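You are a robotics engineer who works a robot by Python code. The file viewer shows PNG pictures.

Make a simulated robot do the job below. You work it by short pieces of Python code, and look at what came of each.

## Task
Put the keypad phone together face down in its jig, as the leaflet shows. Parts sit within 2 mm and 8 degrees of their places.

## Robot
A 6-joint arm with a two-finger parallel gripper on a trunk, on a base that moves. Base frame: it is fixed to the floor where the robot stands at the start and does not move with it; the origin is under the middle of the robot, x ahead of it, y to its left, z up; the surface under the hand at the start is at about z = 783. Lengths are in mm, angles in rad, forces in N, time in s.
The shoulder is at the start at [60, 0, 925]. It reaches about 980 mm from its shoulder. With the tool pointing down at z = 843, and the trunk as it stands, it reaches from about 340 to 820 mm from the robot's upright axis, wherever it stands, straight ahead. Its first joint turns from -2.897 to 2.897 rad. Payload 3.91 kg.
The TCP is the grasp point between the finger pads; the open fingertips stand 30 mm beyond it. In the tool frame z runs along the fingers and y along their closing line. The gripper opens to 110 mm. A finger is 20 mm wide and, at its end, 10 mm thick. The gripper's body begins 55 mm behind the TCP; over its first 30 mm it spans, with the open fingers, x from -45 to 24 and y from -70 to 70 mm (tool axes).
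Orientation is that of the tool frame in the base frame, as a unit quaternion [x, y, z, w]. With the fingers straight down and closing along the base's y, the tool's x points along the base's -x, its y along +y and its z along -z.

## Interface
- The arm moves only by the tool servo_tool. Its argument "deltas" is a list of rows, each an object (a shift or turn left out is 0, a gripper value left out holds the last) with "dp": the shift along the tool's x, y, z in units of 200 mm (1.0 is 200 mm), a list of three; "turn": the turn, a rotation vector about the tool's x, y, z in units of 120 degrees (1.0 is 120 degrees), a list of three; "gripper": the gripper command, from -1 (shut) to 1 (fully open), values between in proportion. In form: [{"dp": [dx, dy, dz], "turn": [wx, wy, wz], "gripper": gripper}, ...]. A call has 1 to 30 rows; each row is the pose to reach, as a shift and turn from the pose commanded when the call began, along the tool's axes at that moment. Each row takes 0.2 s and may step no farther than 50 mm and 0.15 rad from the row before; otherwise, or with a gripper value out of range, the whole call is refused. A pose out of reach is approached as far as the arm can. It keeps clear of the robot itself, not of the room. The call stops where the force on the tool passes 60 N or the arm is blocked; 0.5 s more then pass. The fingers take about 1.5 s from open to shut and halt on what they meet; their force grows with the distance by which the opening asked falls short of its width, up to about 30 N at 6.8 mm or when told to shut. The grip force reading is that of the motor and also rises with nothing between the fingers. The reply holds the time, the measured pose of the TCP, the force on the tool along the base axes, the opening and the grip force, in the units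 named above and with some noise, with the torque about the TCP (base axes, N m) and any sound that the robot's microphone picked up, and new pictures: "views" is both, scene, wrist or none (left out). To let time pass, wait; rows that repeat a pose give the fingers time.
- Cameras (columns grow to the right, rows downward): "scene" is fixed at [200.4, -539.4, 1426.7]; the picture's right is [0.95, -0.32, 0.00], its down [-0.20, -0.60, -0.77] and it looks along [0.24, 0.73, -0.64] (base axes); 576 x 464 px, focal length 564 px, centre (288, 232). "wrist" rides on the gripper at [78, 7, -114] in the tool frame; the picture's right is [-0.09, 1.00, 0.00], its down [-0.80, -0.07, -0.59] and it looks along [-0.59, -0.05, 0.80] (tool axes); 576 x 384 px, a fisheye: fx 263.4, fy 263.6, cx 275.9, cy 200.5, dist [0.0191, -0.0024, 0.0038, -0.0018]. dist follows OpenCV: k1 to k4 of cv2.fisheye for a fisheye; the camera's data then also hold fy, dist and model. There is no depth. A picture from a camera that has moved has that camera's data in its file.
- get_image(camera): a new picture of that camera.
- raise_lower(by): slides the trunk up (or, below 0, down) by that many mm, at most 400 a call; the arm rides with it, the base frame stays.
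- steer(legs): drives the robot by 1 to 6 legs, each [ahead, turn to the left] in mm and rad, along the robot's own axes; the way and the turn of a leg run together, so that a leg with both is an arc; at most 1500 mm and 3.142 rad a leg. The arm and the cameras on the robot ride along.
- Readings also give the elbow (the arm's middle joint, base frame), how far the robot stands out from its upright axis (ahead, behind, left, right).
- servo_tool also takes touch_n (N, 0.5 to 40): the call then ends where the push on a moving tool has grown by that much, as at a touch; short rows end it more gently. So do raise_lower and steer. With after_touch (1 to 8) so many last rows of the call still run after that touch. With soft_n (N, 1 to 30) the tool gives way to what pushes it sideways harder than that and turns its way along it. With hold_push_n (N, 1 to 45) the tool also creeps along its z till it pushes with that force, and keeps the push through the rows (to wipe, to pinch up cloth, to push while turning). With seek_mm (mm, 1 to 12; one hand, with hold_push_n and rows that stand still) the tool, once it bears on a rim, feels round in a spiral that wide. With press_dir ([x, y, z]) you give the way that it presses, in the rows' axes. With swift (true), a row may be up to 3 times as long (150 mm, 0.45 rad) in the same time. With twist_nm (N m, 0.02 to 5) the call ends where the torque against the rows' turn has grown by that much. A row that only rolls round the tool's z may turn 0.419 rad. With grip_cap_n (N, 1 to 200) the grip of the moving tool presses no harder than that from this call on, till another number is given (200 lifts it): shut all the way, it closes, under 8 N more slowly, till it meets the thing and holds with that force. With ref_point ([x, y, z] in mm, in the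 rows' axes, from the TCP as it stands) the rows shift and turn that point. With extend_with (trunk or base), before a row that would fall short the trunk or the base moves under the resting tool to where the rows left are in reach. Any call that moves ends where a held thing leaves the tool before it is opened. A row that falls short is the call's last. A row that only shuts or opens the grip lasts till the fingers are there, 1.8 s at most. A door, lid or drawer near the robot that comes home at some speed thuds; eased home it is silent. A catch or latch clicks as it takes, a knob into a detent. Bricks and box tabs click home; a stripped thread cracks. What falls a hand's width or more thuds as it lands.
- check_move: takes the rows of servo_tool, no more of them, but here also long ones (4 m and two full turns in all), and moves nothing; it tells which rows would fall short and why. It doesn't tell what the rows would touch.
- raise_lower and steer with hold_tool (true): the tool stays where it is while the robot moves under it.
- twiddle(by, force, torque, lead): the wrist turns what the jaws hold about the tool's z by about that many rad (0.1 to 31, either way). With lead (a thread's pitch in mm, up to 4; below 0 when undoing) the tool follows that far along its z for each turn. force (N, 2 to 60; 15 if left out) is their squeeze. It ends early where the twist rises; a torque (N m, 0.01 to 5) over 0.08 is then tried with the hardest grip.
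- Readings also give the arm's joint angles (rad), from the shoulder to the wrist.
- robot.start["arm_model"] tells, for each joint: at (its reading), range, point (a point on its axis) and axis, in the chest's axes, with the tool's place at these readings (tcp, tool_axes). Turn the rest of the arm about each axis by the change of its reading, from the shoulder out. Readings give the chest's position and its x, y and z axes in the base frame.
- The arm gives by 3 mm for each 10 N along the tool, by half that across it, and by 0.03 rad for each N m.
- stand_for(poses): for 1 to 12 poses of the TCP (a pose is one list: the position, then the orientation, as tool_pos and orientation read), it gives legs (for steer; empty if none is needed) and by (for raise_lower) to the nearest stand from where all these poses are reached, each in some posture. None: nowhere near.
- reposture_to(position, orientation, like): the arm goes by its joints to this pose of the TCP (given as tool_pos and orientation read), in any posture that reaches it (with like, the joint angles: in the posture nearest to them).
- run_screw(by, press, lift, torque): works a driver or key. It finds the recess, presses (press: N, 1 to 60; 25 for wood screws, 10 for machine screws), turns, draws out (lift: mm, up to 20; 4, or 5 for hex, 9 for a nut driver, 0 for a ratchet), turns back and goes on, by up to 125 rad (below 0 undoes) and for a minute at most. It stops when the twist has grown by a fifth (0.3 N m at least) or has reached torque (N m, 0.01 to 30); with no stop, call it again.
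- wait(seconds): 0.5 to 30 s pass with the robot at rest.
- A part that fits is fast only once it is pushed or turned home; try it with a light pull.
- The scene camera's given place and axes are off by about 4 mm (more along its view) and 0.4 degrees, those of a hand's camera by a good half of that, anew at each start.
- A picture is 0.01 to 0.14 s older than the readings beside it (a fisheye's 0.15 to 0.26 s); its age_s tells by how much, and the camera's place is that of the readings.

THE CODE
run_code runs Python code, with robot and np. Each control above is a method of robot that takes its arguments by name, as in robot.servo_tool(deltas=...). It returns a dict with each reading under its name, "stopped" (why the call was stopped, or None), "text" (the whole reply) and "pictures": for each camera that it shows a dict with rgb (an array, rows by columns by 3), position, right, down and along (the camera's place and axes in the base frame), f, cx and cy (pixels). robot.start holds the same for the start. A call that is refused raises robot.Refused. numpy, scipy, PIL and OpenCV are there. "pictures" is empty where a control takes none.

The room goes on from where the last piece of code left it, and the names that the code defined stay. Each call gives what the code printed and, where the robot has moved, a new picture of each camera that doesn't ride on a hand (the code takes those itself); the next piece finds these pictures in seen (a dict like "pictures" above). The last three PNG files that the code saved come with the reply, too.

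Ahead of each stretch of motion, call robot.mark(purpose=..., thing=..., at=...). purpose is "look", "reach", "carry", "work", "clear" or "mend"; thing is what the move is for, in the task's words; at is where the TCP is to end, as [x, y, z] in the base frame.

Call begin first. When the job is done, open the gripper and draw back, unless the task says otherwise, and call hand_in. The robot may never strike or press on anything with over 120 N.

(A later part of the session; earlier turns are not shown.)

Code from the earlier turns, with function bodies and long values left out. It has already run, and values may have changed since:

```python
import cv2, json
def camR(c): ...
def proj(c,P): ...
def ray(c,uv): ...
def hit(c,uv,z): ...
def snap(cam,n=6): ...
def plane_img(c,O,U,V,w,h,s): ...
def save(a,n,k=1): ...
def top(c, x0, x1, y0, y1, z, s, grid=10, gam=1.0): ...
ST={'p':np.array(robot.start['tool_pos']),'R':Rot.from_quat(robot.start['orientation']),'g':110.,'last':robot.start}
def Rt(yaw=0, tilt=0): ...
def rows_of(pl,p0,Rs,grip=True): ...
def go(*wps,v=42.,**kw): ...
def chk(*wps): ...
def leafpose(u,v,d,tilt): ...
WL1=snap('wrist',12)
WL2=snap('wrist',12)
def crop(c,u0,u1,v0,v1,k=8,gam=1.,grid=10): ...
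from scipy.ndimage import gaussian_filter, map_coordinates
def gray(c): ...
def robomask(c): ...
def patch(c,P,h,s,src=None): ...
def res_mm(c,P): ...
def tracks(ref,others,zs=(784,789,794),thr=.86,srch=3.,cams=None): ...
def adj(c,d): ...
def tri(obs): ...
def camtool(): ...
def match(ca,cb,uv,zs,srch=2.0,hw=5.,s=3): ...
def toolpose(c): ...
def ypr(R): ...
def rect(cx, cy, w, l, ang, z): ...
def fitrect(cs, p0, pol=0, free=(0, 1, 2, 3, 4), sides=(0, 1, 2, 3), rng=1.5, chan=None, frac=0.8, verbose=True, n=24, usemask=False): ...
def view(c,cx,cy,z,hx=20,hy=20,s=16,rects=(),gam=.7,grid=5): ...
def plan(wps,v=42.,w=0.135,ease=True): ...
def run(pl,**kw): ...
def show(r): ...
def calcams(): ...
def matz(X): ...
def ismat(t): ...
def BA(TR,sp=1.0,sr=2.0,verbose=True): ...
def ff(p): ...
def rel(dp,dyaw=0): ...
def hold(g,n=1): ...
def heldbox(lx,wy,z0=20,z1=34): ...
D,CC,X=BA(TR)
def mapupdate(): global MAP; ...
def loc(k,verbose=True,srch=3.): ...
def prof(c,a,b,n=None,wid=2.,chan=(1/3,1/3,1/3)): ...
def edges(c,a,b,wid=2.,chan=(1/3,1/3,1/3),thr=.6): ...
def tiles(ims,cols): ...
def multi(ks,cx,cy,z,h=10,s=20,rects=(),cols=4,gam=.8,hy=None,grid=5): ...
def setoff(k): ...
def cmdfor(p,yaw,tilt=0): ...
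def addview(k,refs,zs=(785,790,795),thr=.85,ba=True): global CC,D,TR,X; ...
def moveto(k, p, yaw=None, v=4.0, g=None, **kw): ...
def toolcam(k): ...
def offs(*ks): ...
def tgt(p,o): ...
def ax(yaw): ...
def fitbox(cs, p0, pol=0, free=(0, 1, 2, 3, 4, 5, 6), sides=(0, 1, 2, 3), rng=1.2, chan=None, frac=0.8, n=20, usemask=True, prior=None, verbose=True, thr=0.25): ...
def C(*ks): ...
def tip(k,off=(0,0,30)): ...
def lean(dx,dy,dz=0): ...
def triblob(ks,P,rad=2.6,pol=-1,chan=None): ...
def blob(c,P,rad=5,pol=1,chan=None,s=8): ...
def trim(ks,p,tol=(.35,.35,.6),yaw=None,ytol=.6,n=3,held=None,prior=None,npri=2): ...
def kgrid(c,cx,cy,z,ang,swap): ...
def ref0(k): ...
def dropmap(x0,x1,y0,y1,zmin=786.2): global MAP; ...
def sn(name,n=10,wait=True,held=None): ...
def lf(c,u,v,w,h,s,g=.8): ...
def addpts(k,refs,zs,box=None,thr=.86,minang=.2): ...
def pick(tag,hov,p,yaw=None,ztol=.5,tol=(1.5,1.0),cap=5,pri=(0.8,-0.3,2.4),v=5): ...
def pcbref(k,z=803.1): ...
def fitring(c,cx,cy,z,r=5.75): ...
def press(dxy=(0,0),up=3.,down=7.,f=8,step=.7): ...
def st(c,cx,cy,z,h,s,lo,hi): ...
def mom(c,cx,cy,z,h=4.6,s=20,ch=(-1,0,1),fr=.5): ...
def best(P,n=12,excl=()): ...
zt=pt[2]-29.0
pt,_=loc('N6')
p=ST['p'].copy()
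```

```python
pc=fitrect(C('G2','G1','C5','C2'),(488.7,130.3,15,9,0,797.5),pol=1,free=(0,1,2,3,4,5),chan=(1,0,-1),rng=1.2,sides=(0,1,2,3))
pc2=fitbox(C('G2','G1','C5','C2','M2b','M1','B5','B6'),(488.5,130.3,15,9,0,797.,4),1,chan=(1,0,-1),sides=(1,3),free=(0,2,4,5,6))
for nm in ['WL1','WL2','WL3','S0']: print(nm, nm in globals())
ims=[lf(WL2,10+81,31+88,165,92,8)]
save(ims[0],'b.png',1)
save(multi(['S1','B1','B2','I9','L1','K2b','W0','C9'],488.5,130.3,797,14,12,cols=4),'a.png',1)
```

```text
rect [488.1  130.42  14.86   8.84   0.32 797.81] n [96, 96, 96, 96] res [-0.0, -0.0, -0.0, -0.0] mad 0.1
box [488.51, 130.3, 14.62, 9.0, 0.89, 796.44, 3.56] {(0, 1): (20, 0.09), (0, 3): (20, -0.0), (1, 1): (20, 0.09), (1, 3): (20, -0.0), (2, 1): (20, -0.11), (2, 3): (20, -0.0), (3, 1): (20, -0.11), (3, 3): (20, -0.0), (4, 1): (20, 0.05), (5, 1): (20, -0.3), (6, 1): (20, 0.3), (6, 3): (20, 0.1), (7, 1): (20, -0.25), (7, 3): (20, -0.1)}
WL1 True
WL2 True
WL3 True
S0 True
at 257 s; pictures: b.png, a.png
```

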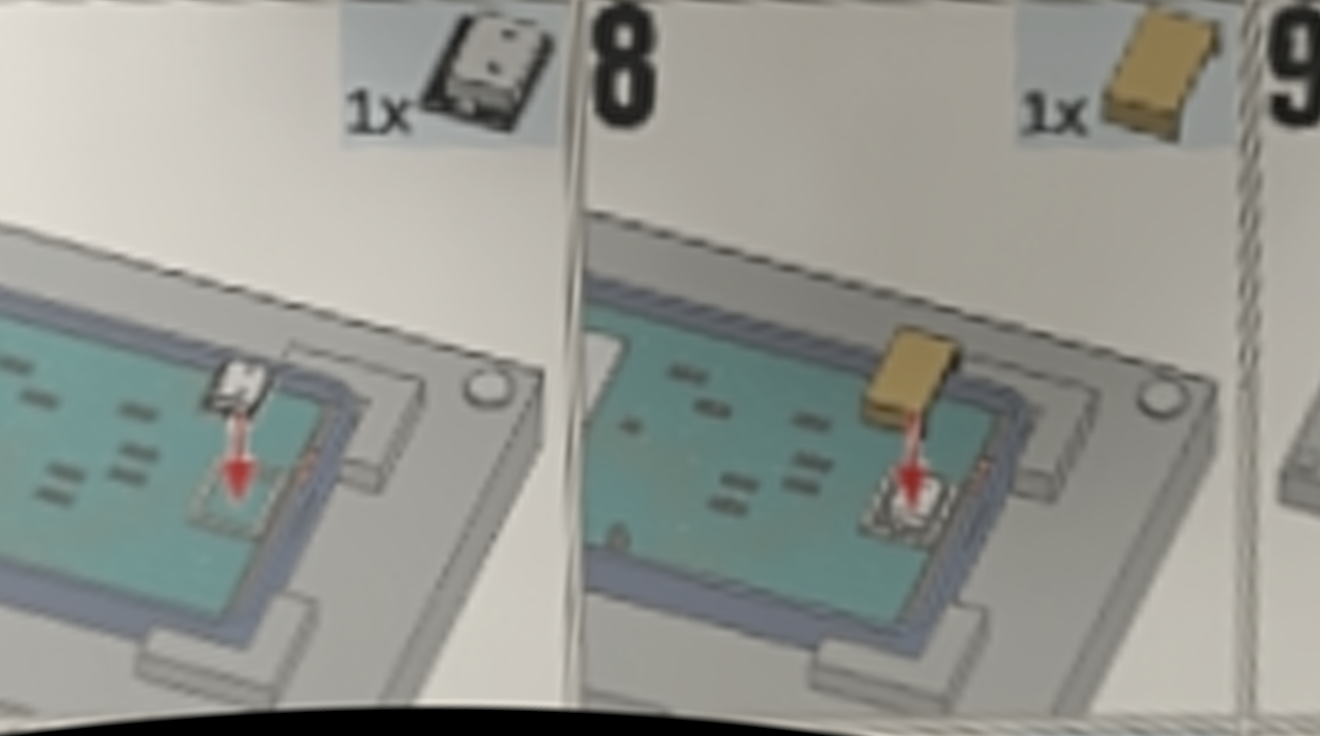

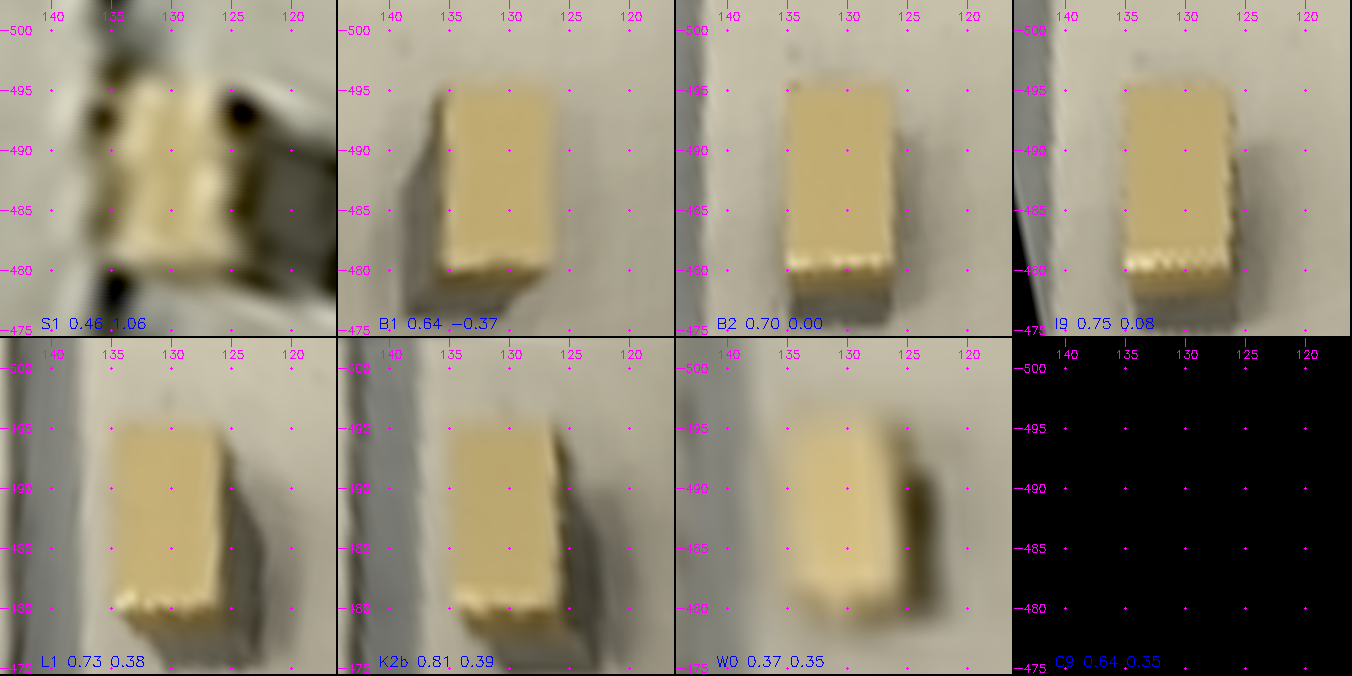

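```python
dropmap(478,499,123,138)
robot.mark(purpose="reach",thing="gold clip",at=[488.3,130.4,825.2])
r=go((ST['p']+[0,0,10],None,0,20),([400,35,850],None,17),([480,122,841],None,17),(tgt([488.3,130.4,833.5],np.array([.6,-.2,2.5])),Rt(0),17,20),grip_cap_n=200)
sn('O1'); loc('O1')
fitrect([CC['O1']],(488.3,130.4,15,9,0,796.7),pol=1,free=(0,1,2,3,4),chan=(1,0,-1),rng=1.2)
save(multi(['O1'],488.3,130.4,796.7,14,20,cols=1,rects=[(488.3,130.4,15,9,0,796.7)]),'a.png',1)
```

```text
dropped 2
t 259.3 pos [487.9, 129.8, 831.3] ypr [-0.12, 0.23, -0.23] cmd [487.7 130.6 831. ] F [0.2, 0.5, 0.1] T [-0.01, -0.01, -0.01] gap 16.7 gf 0.0
  mean F [-0.13, -0.17, 0.33] pos [488.1, 130.0, 831.0] gap 16.7 gf 0.0 []
O1 n 101 med 0.24 d [ 0.6 -0.7 -0.1 -1.9  0.9 -0.7] TRUE [488.26 129.82 833.53] [0.06 0.11 0.02] read [488.1 130.  831. ] cmd [487.7 130.6 831. ]
rect [487.62 130.66  16.18   8.93   0.29 796.7 ] n [24, 24, 24, 24] res [0.01, 0.0, -0.0, 0.0] mad 0.1
at 260 s; pictures: scene, a.png
```

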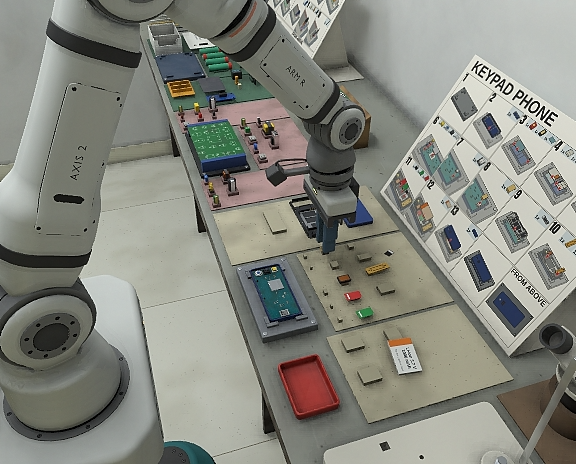

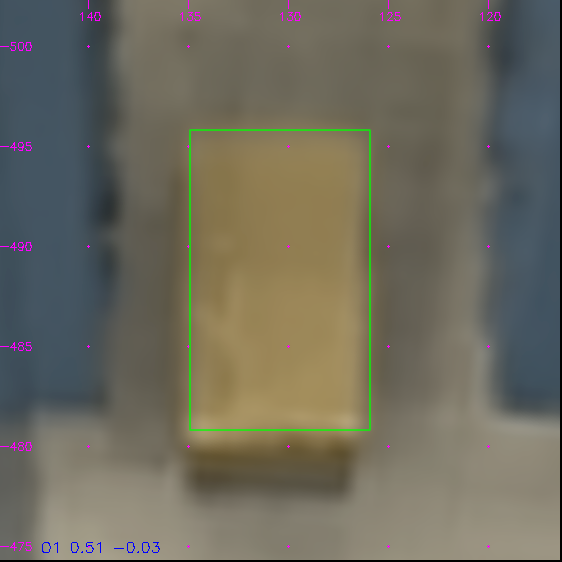

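```python
k,(p,R)=pick('O2','O1',[488.2,130.6,824.9],ztol=.6,tol=(2,1.0),cap=7)
save(multi([k,'O2b'],488.3,130.4,796.6,13,20,cols=2,gam=.7,rects=[(488.2,130.6,15,9,0,796.6)]),'a.png',1)
def prof(c,a,b,wid=2.,chan=(1/3,1/3,1/3),step=.1):
    a=np.array(a,float);b=np.array(b,float);L=np.linalg.norm(b-a);e=(b-a)/L;n=np.array([-e[1],e[0],0]);t=np.arange(0,L,step)
    img=c['rgb']@np.array(chan,float); v=0
    for w in np.linspace(-wid,wid,15):
        uv=proj(c,a+t[:,None]*e+w*n); v=v+map_coordinates(img,[uv[:,1],uv[:,0]],order=1)/15
    return a+t[:,None]*e,v
for kk in ['O1',k,'O2b']:
    y=130.6
    print(kk,edges(CC[kk],(475,y,796.6),(500,y,796.6),2.5,(1,0,0),1.5))
```

```text
t 260.5 pos [487.7, 131.5, 822.2] ypr [-0.12, 0.23, -0.23] cmd [487.6 131.2 822.4] F [0.6, 0.0, 0.2] T [0.02, 0.03, 0.0] gap 16.7 gf 0.1
  mean F [0.1, -0.11, -0.27] pos [487.6, 131.5, 822.1] gap 16.7 gf 0.2 []
O2a n 95 med 0.25 d [ 0.5 -0.7  0.3 -0.8  0.5 -2.1] TRUE [487.64 130.26 824.48] [0.06 0.12 0.02] read [487.6 131.5 822.1] cmd [487.56 131.22 822.42]
err [0.56 0.34 0.42] O2a
t 262.0 pos [487.8, 132.0, 821.7] ypr [-0.11, 0.23, -0.11] cmd [487.6 131.2 822.4] F [-0.7, 1.9, 0.8] T [0.0, -0.01, 0.0] gap 8.9 gf 8.7
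   > mean force: [0.08, 0.67, -0.17]
  mean F [0.28, 1.98, 0.6] pos [487.8, 132.0, 821.7] gap 9.0 gf 9.1 []
O2b n 93 med 0.26 d [ 0.5 -0.7  0.4 -0.3  0.5 -2.1] TRUE [487.85 130.74 824.01] [0.06 0.16 0.06] read [487.8 132.  821.7] cmd [487.56 131.22 822.42]
O1 [(477.6, -3.1), (480.3, 4.4), (496.1, -1.9)]
O2a [(477.0, -3.2), (480.6, 4.8), (495.5, -3.3)]
O2b [(477.1, -3.6), (481.4, 5.4), (482.8, -1.7)]
at 263 s; pictures: scene, a.png
```

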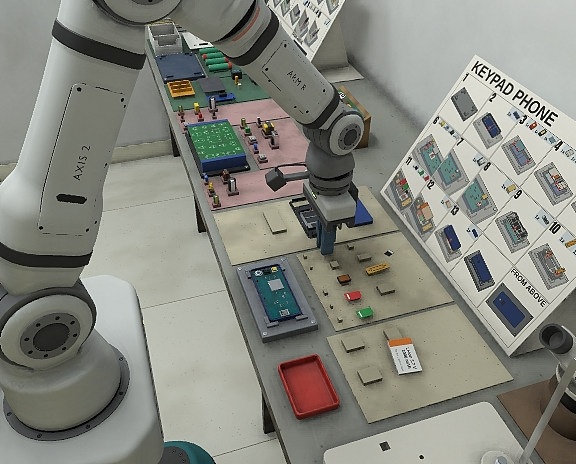

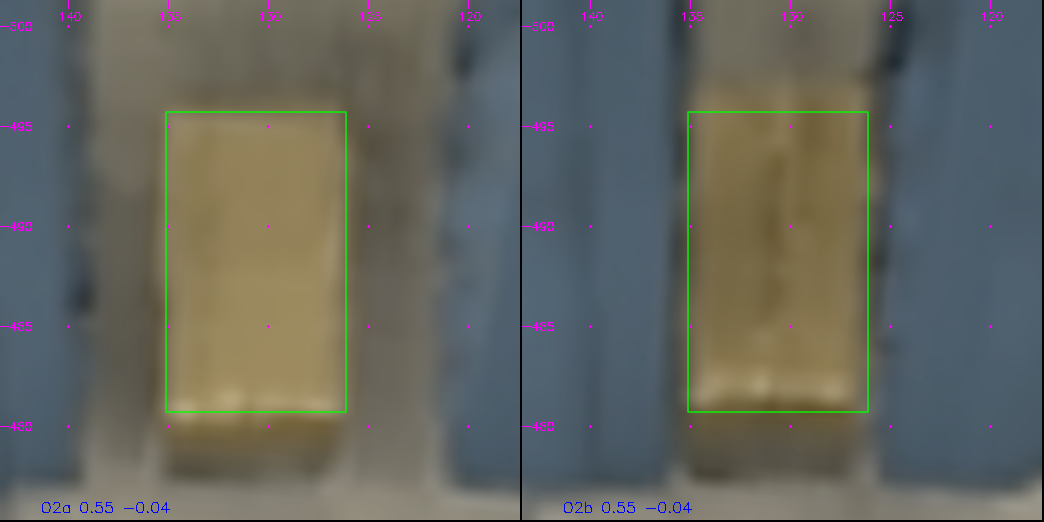

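```python
tp=np.array([374.0,5.75])
robot.mark(purpose="carry",thing="gold clip",at=[tp[0],tp[1],834.6])
p0=ST['p'].copy(); O1=np.array([1.1,-.3,2.7])
r=go((p0+[0,0,8],None,None,8),(p0+[-8,-8,22],None,None,25),(tgt([tp[0]+8,tp[1]+8,849],O1),None,None),(tgt([tp[0],tp[1],845],O1),None,None,12),(tgt([tp[0],tp[1],840.5],O1),None,None,6))
sn('O3',12,held=(20,11)); pt,_=loc('O3')
zt=pt[2]-27.4
print(edges(CC['O3'],(362,pt[1],zt),(388,pt[1],zt),2.5,(1,0,0),1.))
print('O2b rel',[(round(a-487.85,2),b) for a,b in edges(CC['O2b'],(475,130.7,796.6),(500,130.7,796.6),2.5,(1,0,-1),.6)])
print('O3 rel',[(round(a-pt[0],2),b) for a,b in edges(CC['O3'],(362,pt[1],zt),(388,pt[1],zt),2.5,(1,0,-1),.6)])
save(tiles([st(CC['O3'],375,5.7,803.7,15,18,10,200),st(CC['O3'],375,5.7,zt,15,18,10,200)],2),'a.png',1)
```

```text
t 264.5 pos [373.5, 6.3, 837.4] ypr [0.0, 0.0, 0.0] cmd [372.9   6.  837.8] F [-0.7, 0.2, 0.0] T [-0.01, 0.03, -0.01] gap 8.8 gf 7.7
  mean F [-0.19, 0.52, -0.12] pos [373.4, 6.4, 837.6] gap 8.8 gf 8.5 []
O3 n 38 med 0.23 d [-0.5  0.   0.6  0.6 -2.  -1.7] TRUE [374.55   6.93 839.87] [ 0.03  0.14 -0.05] read [373.4   6.4 837.6] cmd [372.9    6.05 837.8 ]
[(364.2, 5.2), (365.5, -2.5), (367.2, 5.8), (382.1, -4.7)]
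O2b rel [(-7.65, 1.5), (8.95, -1.4)]
O3 rel [(np.float64(-10.45), 1.9), (np.float64(-7.55), 2.1), (np.float64(7.55), -2.6)]
at 265 s; pictures: scene, a.png
```

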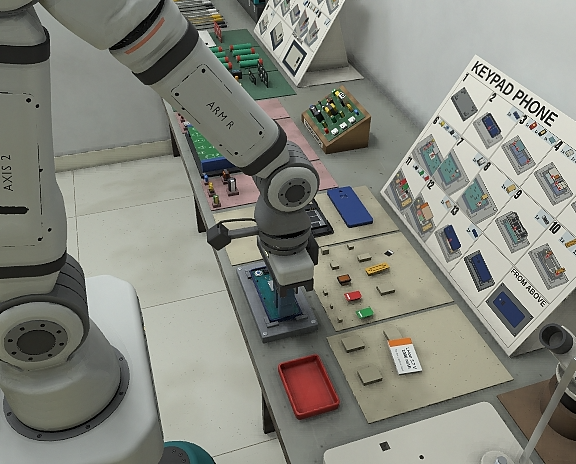

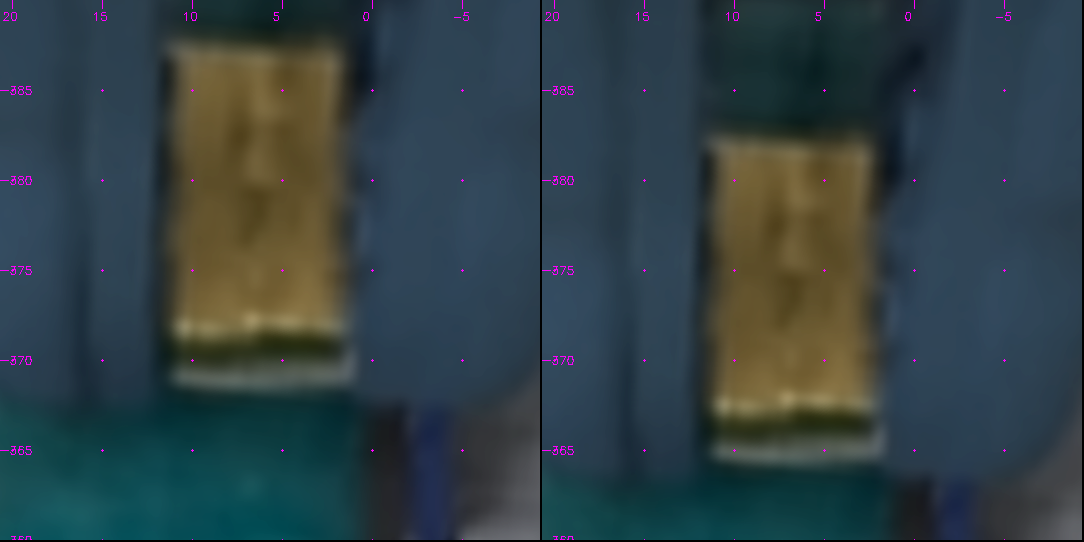

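```python
k=trim(['O3'],[373.95,5.85,839.3],tol=(.3,.5,.8),prior=O1,npri=1,held=(20,11),n=2)
pt,_=toolpose(CC[k]); zt=pt[2]-27.4
print('rel',[(round(float(a-pt[0]),2),b) for a,b in edges(CC[k],(362,pt[1],zt),(388,pt[1],zt),2.5,(1,0,0),1.)])
save(tiles([st(CC[k],375,5.7,803.7,15,18,10,200),st(CC[k],375,5.7,zt,15,18,10,200)],2),'a.png',1)
```

```text
mean F [-0.04, 0.4, 0.02] pos [373.8, 6.5, 838.4] gap 8.8 gf 8.4 []
T29 n 30 med 0.19 d [ 0.7  0.4  0.7  1.6 -1.5 -1.3] TRUE [373.3    6.46 839.74] [-0.01  0.16 -0.06] read [373.8   6.5 838.4] cmd [372.58   5.56 837.8 ]
   moved [-0.32 -0.49  0.  ] got [-1.24 -0.47 -0.13]
  mean F [0.09, -0.08, -0.21] pos [374.9, 4.9, 838.2] gap 8.8 gf 8.5 []
T30 n 35 med 0.18 d [ 0.6  0.2  0.7 -0.  -1.3 -1.1] TRUE [374.38   5.41 840.18] [ 0.04  0.08 -0.04] read [374.9   4.9 838.2] cmd [372.99   5.18 837.8 ]
   moved [ 0.41 -0.38  0.  ] got [ 1.08 -1.04  0.44]
err [-0.43  0.44 -0.88] T30
rel [(-10.28, 5.6), (-9.08, -2.8), (-7.38, 5.8), (7.52, -4.6)]
at 267 s; pictures: scene, a.png
```

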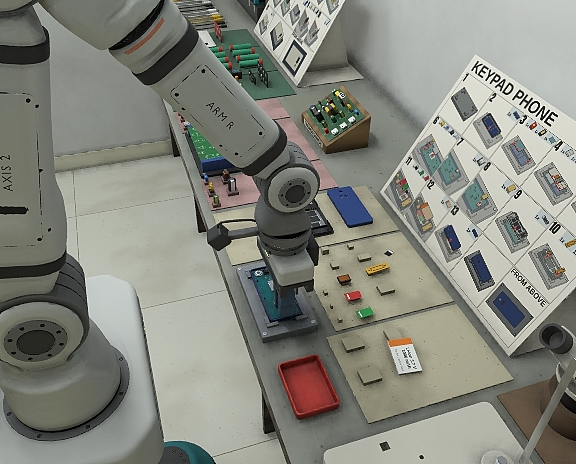

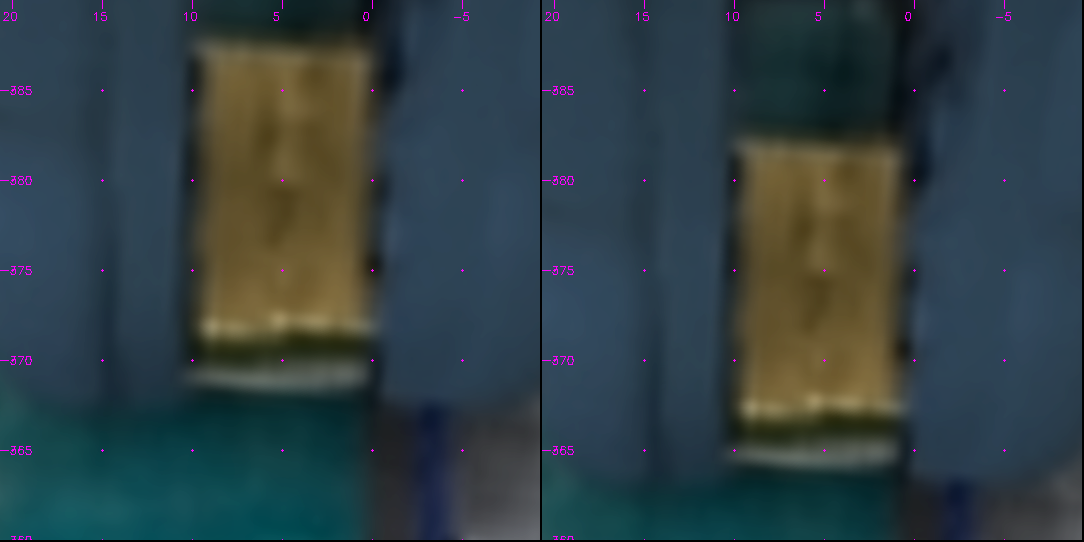

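```python
r=go((ST['p']+[-0.2,0.4,-1.0],None,None,1.),(ST['p']+[-0.2,0.4,-3.7],None,None,.55),touch_n=3)
sn('O4',10,held=(20,11)); pt,_=loc('O4'); zt=pt[2]-27.4
print('rel',[(round(float(a-pt[0]),2),b) for a,b in edges(CC['O4'],(362,pt[1],zt),(388,pt[1],zt),2.5,(1,0,0),1.)])
save(tiles([st(CC['O4'],375,5.7,803.7,15,18,10,200),st(CC['O4'],375,5.7,zt,15,18,10,200)],2),'a.png',1)
```

```text
t 268.7 pos [373.2, 5.3, 833.7] ypr [0.0, 0.11, 0.0] cmd [372.8   5.6 834.1] F [-0.1, -0.2, 0.8] T [0.01, 0.01, 0.01] gap 8.8 gf 8.6
  mean F [0.39, -0.25, -0.52] pos [373.2, 5.3, 833.8] gap 8.8 gf 8.2 []
O4 n 28 med 0.15 d [-0.   0.9  0.9  0.5 -2.3  0.3] TRUE [374.18   5.89 835.86] [-0.03  0.2  -0.08] read [373.2   5.3 833.8] cmd [372.79   5.58 834.1 ]
rel [(-7.38, 6.3), (7.52, -4.7)]
at 269 s; pictures: scene, a.png
```

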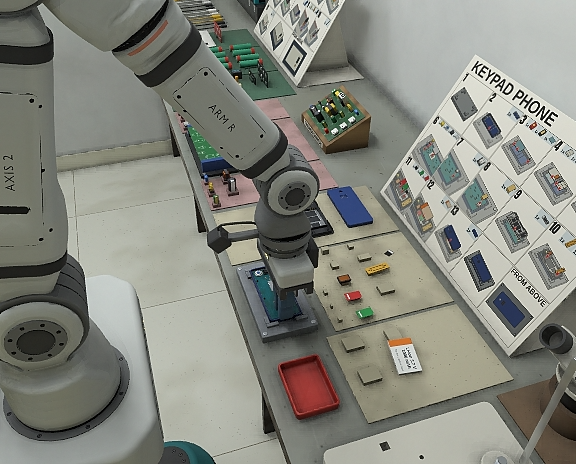

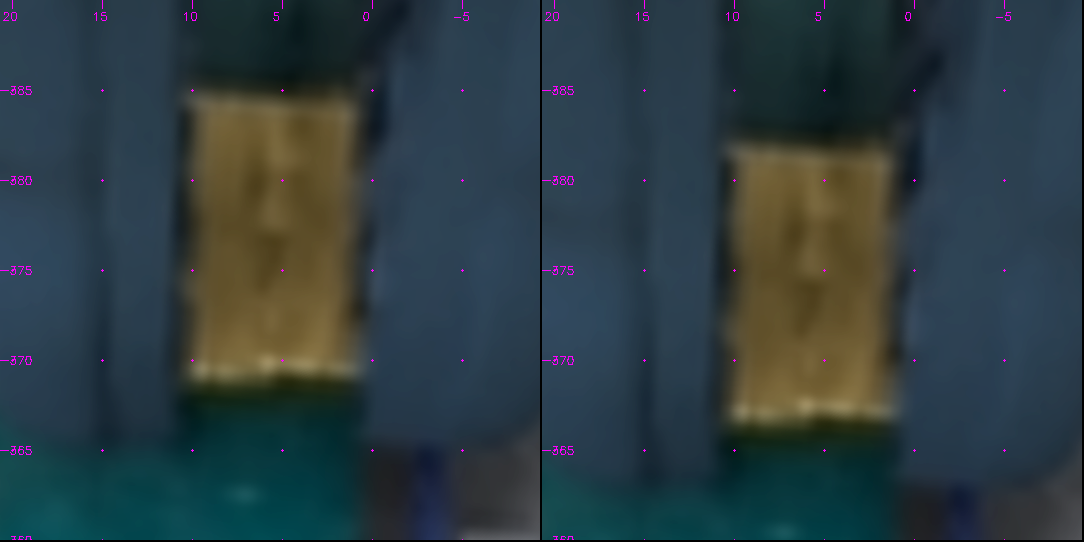

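```python
r=go((ST['p']+[0.75,0.0,0.0],None,None,.4),touch_n=2.5)
sn('O5',10,held=(20,11)); pt,_=loc('O5'); zt=pt[2]-27.4
print('rel',[(round(float(a-pt[0]),2),b) for a,b in edges(CC['O5'],(362,pt[1],zt),(388,pt[1],zt),2.5,(1,0,0),1.)])
save(tiles([st(CC['O5'],375,5.7,803.7,15,18,10,200),st(CC['O5'],375,5.7,zt,15,18,10,200)],2),'a.png',1)
```

```text
t 270.1 pos [375.0, 6.2, 833.1] ypr [0.0, 0.11, 0.0] cmd [373.5   5.6 834.1] F [-0.7, 0.1, -0.3] T [-0.03, 0.02, -0.03] gap 8.8 gf 8.3
  mean F [0.23, -0.01, 0.08] pos [374.9, 6.2, 833.2] gap 8.8 gf 8.8 []
O5 n 30 med 0.18 d [ 0.3  0.4  1.1  1.2 -2.7 -2. ] TRUE [374.9    6.15 835.67] [-0.01  0.26 -0.06] read [374.9   6.2 833.2] cmd [373.54   5.58 834.1 ]
rel [(-7.4, 6.5), (7.4, -4.9)]
at 271 s; pictures: scene, a.png
```

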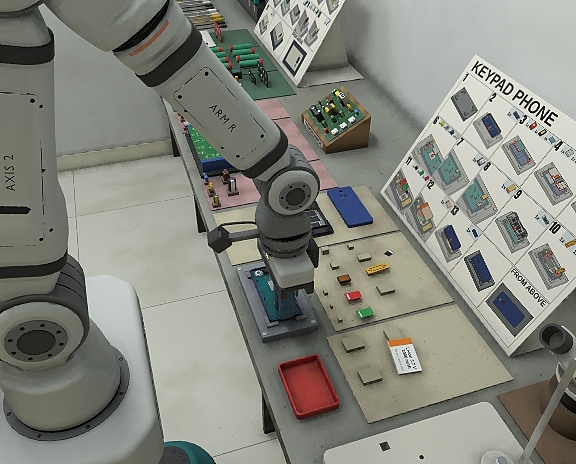

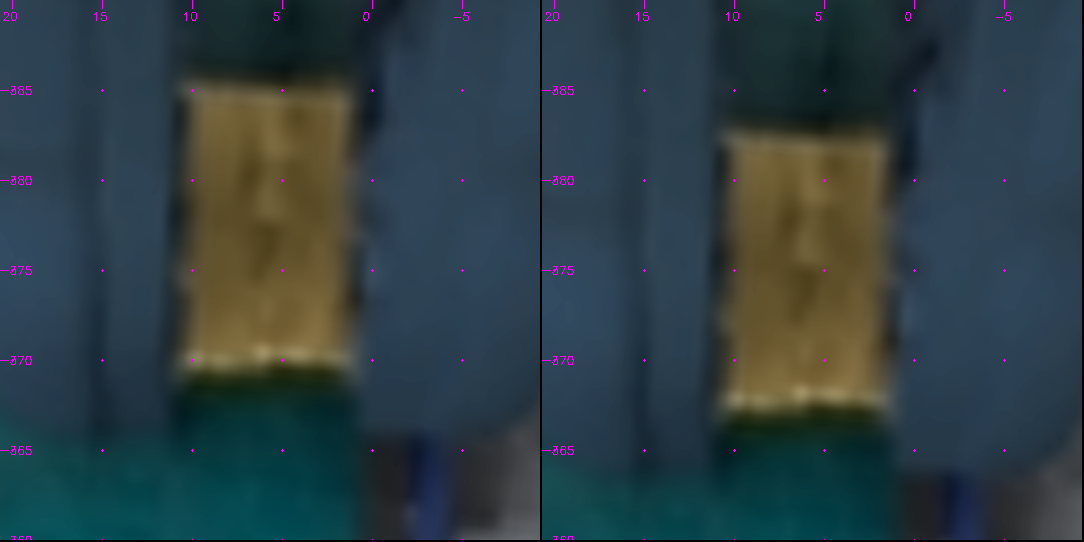

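```python
r=go((ST['p']+[0,0,-3.5],None,None,.55),touch_n=4)
sn('O6',10,held=(20,11)); pt,_=loc('O6'); zt=pt[2]-27.4
print('rel',[(round(float(a-pt[0]),2),b) for a,b in edges(CC['O6'],(362,pt[1],zt),(388,pt[1],zt),2.5,(1,0,0),1.)])
save(tiles([st(CC['O6'],375,5.7,803.7,15,18,10,200),st(CC['O6'],375,5.7,zt,15,18,10,200)],2),'a.png',1)
```

```text
t 272.1 pos [374.8, 6.6, 831.5] ypr [0.0, 0.0, 0.0] cmd [373.5   5.6 831.5] F [-0.7, 0.2, 1.3] T [0.04, -0.02, 0.01] gap 8.8 gf 8.2
   > heard: snap
   > stopped in row 5: the force on the tool changed by as much as was asked; the commanded pose now lies on the row's line, as far along as the tool got
  mean F [-0.52, -0.06, 1.18] pos [374.8, 6.5, 831.5] gap 8.8 gf 8.3 []
O6 n 28 med 0.17 d [ 1.8  1.1 -0.3  2.2 -2.2 -0.1] TRUE [374.77   6.16 834.29] [-0.03  0.19 -0.08] read [374.8   6.5 831.5] cmd [373.54   5.58 831.5 ]
rel [(-7.57, 5.9), (7.53, -4.6)]
at 273 s; pictures: scene, a.png
```

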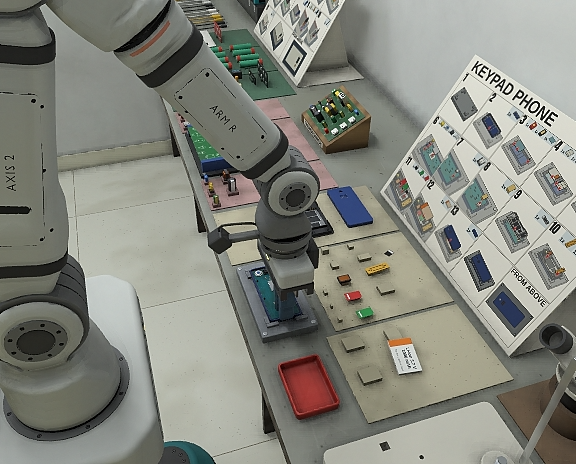

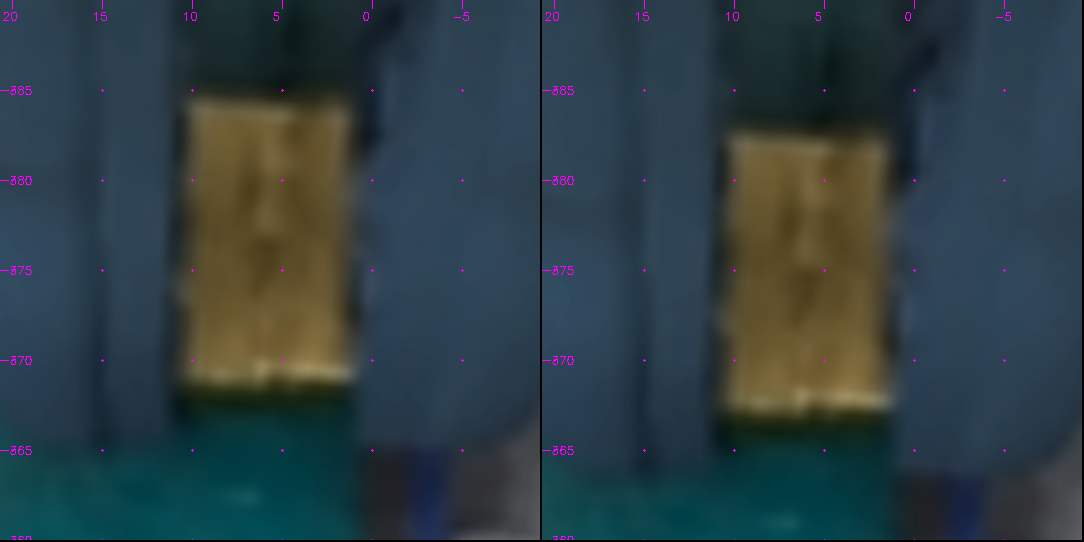

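```python
ks=best([497,233,790],10); print(ks,[round(res_mm(CC[k],np.array([497,233,790])),2) for k in ks])
ims=[view(CC[k],497,233,788,32,66,9,gam=.55,grid=10) for k in ks[:4]]
for im,k in zip(ims,ks):
    d=(np.array([497,233,788])-CC[k]['position']); cv2.putText(im,'%s %.2f %.2f'%(k,d[0]/-d[2],d[1]/-d[2]),(40,im.shape[0]-8),0,.6,(0,0,255),2)
save(tiles(ims[:2],1),'a.png',1); save(tiles(ims[2:4],1),'b.png',1)
save(tiles([lf(WL1,10+81*3,31+88,170,92,8)],1),'c.png',1)
```

```text
['I3', 'I1', 'A1', 'G2', 'O2b', 'G1', 'O1', 'D2', 'D1', 'M2b'] [np.float64(0.79), np.float64(0.81), np.float64(0.88), np.float64(0.93), np.float64(0.94), np.float64(0.94), np.float64(0.95), np.float64(1.05), np.float64(1.06), np.float64(1.12)]
at 273 s; pictures: a.png, b.png, c.png
```

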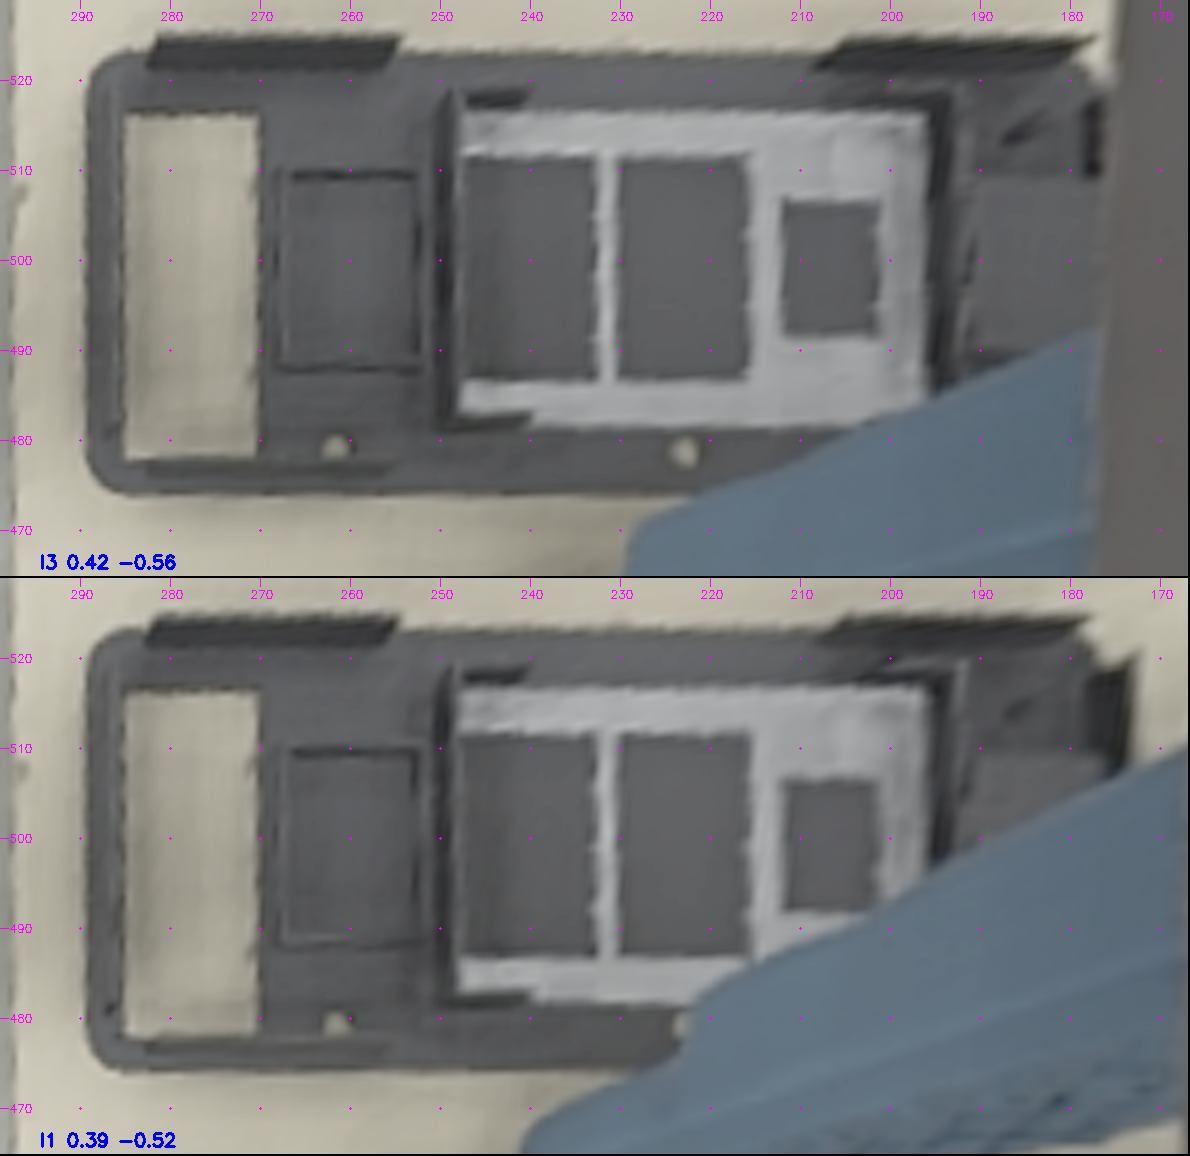

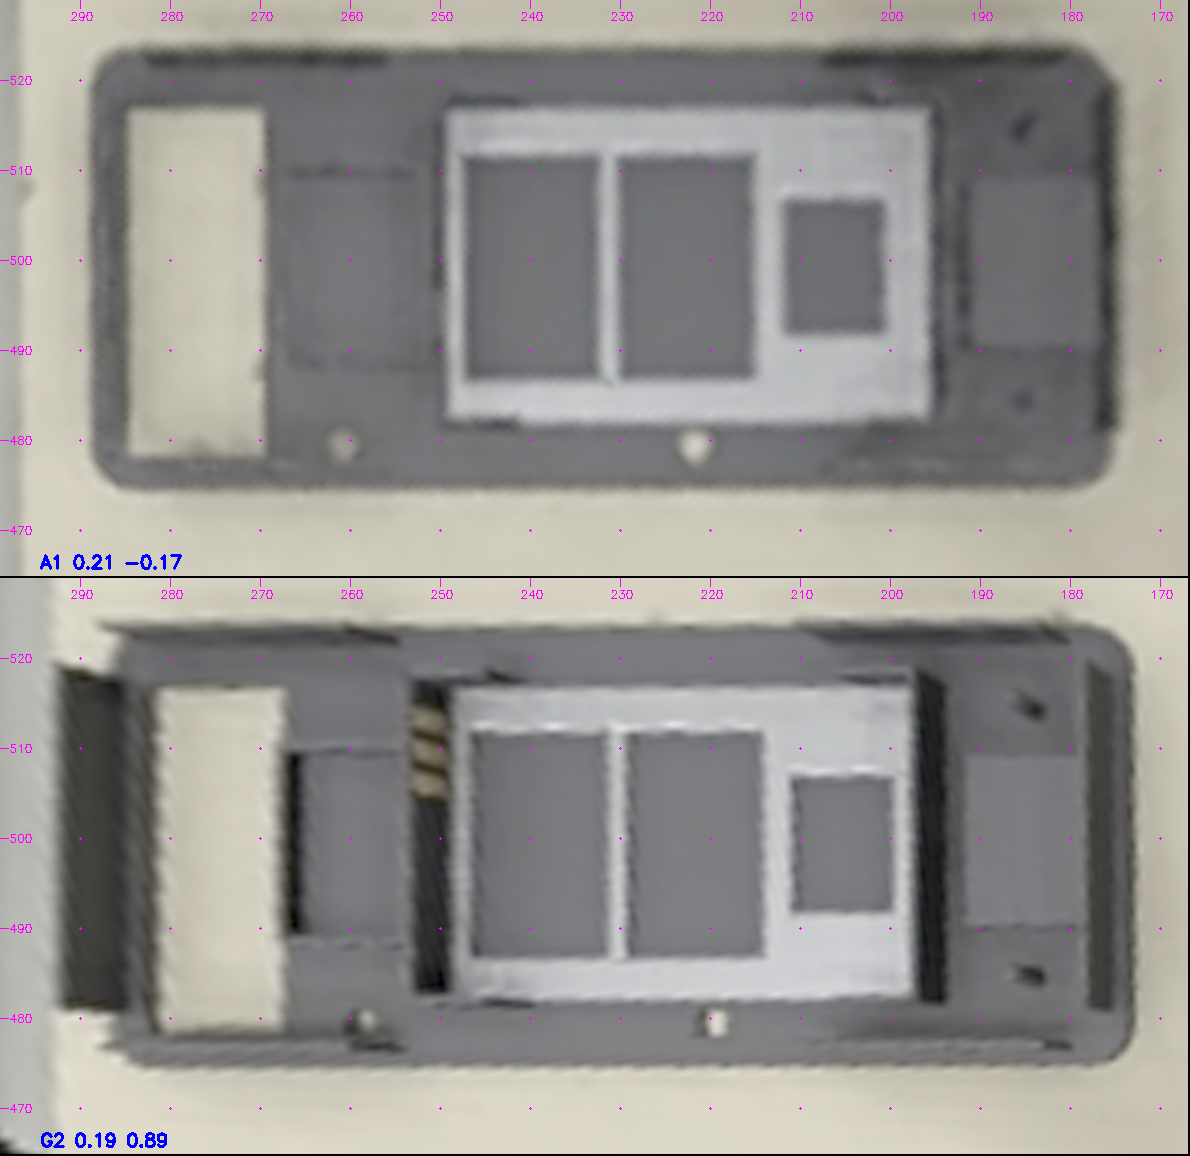

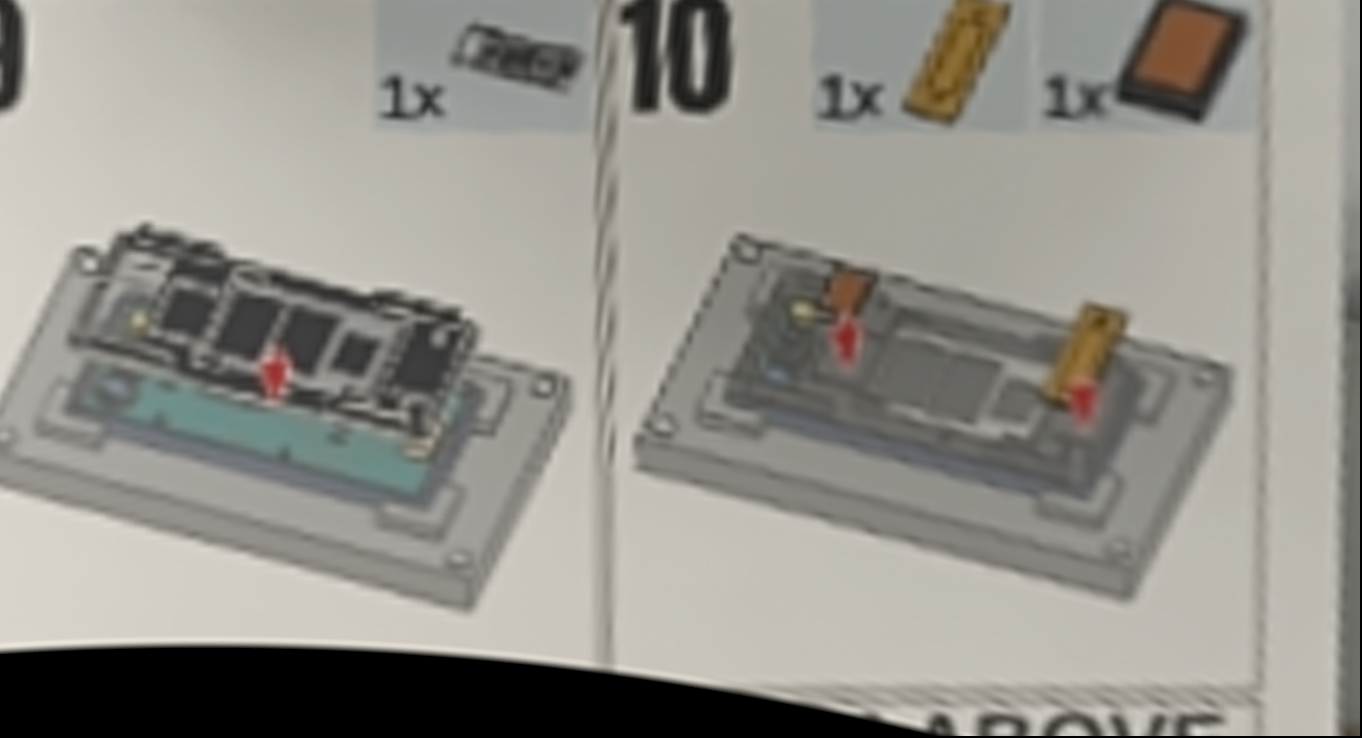

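```python
robot.mark(purpose="clear",thing="gold clip",at=[375,6,846])
p=ST['p']+[0,0,.6]
run([(p,ST['R'],14),(p+[0,0,1.5],ST['R'],14),(p+[0,0,5],ST['R'],14)],grip_cap_n=200)
sn('O7',8); loc('O7')
save(tiles([st(CC['O7'],375,5.7,806.3,15,18,10,200)],1),'b.png',1)
robot.mark(purpose="reach",thing="mid frame",at=[499.5,222.5,819.5])
r=go((ST['p']+[2,3,9],None,14,20),([410,70,856],None,45),([492,208,842],None,65),(tgt([499.5,222.5,832],np.array([.5,-.4,2.5])),Rt(0),65,20),grip_cap_n=200)
sn('P1',12); loc('P1')
save(view(CC['P1'],499.5,231,787,32,64,10,gam=.55,grid=10),'a.png',1)
```

```text
t 273.9 pos [375.5, 5.6, 837.2] ypr [0.0, 0.0, 0.0] cmd [373.5   5.6 837.1] F [0.4, 1.0, 0.7] T [0.01, 0.0, 0.0] gap 13.8 gf 0.0
  mean F [0.23, 0.21, -0.12] pos [375.5, 5.6, 837.2] gap 13.8 gf 0.1 []
O7 n 36 med 0.17 d [ 0.5  0.4 -0.4 -0.1 -1.7 -1.9] TRUE [375.02   5.88 839.97] [ 0.05  0.12 -0.03] read [375.5   5.6 837.2] cmd [373.54   5.58 837.1 ]
t 276.9 pos [500.6, 222.2, 830.5] ypr [-0.0, 0.11, -0.34] cmd [499.  222.9 829.5] F [-0.6, -0.1, -0.2] T [-0.01, 0.0, 0.0] gap 64.4 gf 0.0
  mean F [0.25, 0.15, 0.34] pos [500.6, 222.1, 830.5] gap 64.4 gf 0.0 []
P1 n 77 med 0.26 d [-1.4  0.1 -0.6  2.1 -0.6 -0. ] TRUE [499.73 223.21 832.6 ] [ 0.01  0.24 -0.15] read [500.6 222.1 830.5] cmd [499.  222.9 829.5]
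at 277 s; pictures: scene, b.png, a.png
```

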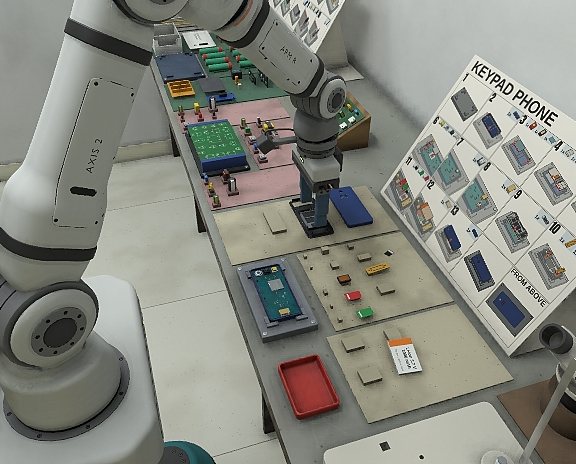

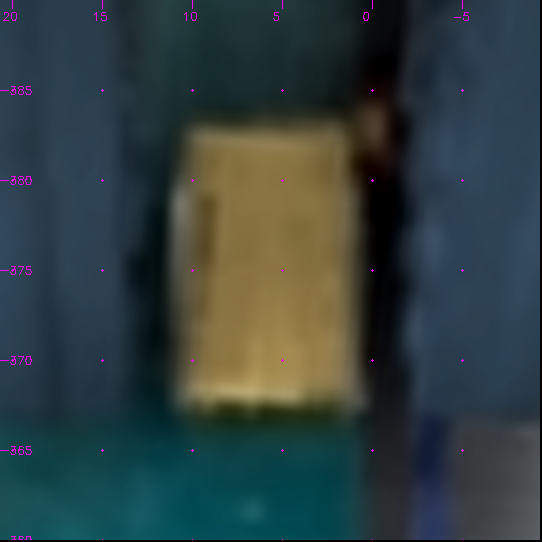

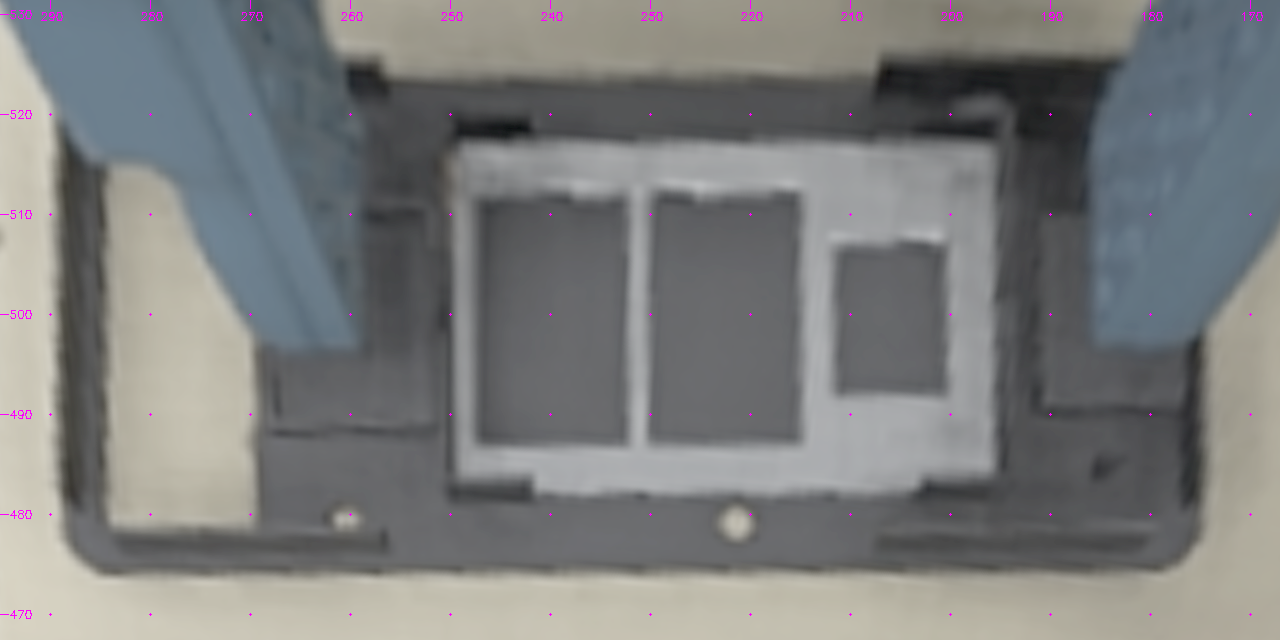

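```python
kf=['P1','I3','I1','A1','G2','G1','O1','O2b']
FR={}
for nm,p0_ in [('sim1',(499.5,239.7,25.4,15.4,0,787.3)),('sim2',(499.5,222.4,25.4,15.4,0,787.3)),('sd',(499.5,206,15.4,11.4,0,787.3))]:
    FR[nm]=fitrect(C(*kf),p0_,pol=-1,free=(0,1,2,3,4,5),rng=1.2,usemask=True)
    fitrect(C('P1'),FR[nm],pol=-1,free=(0,1,2,3,4),rng=1.2,usemask=True)
print('outline'); FR['out']=fitbox(C('P1','I3','I1','A1','G2','G1'),(499,231.5,49,114,0,786.3,1.3),-1,sides=(1,3),free=(0,2,4,5),frac=.3,verbose=True)
print('hole2',triblob(['P1','I3','A1','G2','G1','O1'],np.array([479.3,221.5,786.]),2.8,1))
print('hole2 P1',blob(CC['P1'],np.array([479.3,221.5,785.6]),2.8,1), blob(CC['P1'],np.array([479.6,260.5,785.6]),2.8,1))
for k in ['A1','I3','I1','G2']: print(k,blob(CC[k],np.array([479.3,221.5,785.6]),2.8,1).round(2), blob(CC[k],np.array([479.6,260.5,785.6]),2.8,1).round(2))
save(multi(['P1','I3','A1','G2','G1','O1','O2b','I1'],499.5,185,788,24,7,cols=4,gam=.5,hy=16),'a.png',1)
save(multi(['P1','I3','A1','G2','G1','O1','O2b','I1'],499.5,260,788,24,7,cols=4,gam=.5,hy=16),'b.png',1)
```

```text
rect [499.39 239.73  25.35  15.35  -0.01 787.25] n [190, 192, 192, 192] res [0.0, 0.0, -0.0, 0.0] mad 0.1
rect [499.19 239.83  25.1   15.53  -0.03 787.25] n [24, 24, 24, 24] res [-0.01, 0.01, 0.01, -0.04] mad 0.09
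rect [499.5  222.49  25.41  15.48   0.28 787.11] n [192, 156, 175, 192] res [-0.0, 0.0, 0.0, 0.0] mad 0.1
rect [499.53 222.44  25.55  15.45   0.03 787.11] n [24, 24, 24, 24] res [0.01, 0.0, 0.0, -0.05] mad 0.1
rect [499.57 206.    15.35  11.56   0.08 787.05] n [173, 144, 153, 181] res [0.0, -0.0, -0.0, -0.0] mad 0.1
rect [499.58 205.97  15.39  11.58   0.43 787.05] n [24, 24, 24, 24] res [0.01, -0.0, -0.0, -0.0] mad 0.1
outline
box [499.63, 231.5, 49.82, 114.0, 0.23, 786.14, 1.3] {(0, 1): (20, 0.01), (0, 3): (20, -0.01), (1, 1): (6, 0.05), (1, 3): (20, -0.01), (2, 1): (4, -0.1), (2, 3): (20, 0.1), (3, 1): (20, -0.0), (3, 3): (20, -0.0), (4, 1): (20, 0.01), (4, 3): (20, -0.01), (5, 1): (20, 0.05), (5, 3): (20, -0.0)}
hole2 [479.91585872 221.29286255 785.34771917]
hole2 P1 [479.61056469 221.24504148 785.6       ] [479.98984197 260.58415766 785.6       ]
A1 [480.04 221.24 785.6 ] [479.77 260.73 785.6 ]
I3 [479.55 221.38 785.6 ] [479.91 260.88 785.6 ]
I1 [481.77 221.7  785.6 ] [479.81 260.83 785.6 ]
G2 [480.13 221.18 785.6 ] [480.34 260.66 785.6 ]
at 277 s; pictures: a.png, b.png
```

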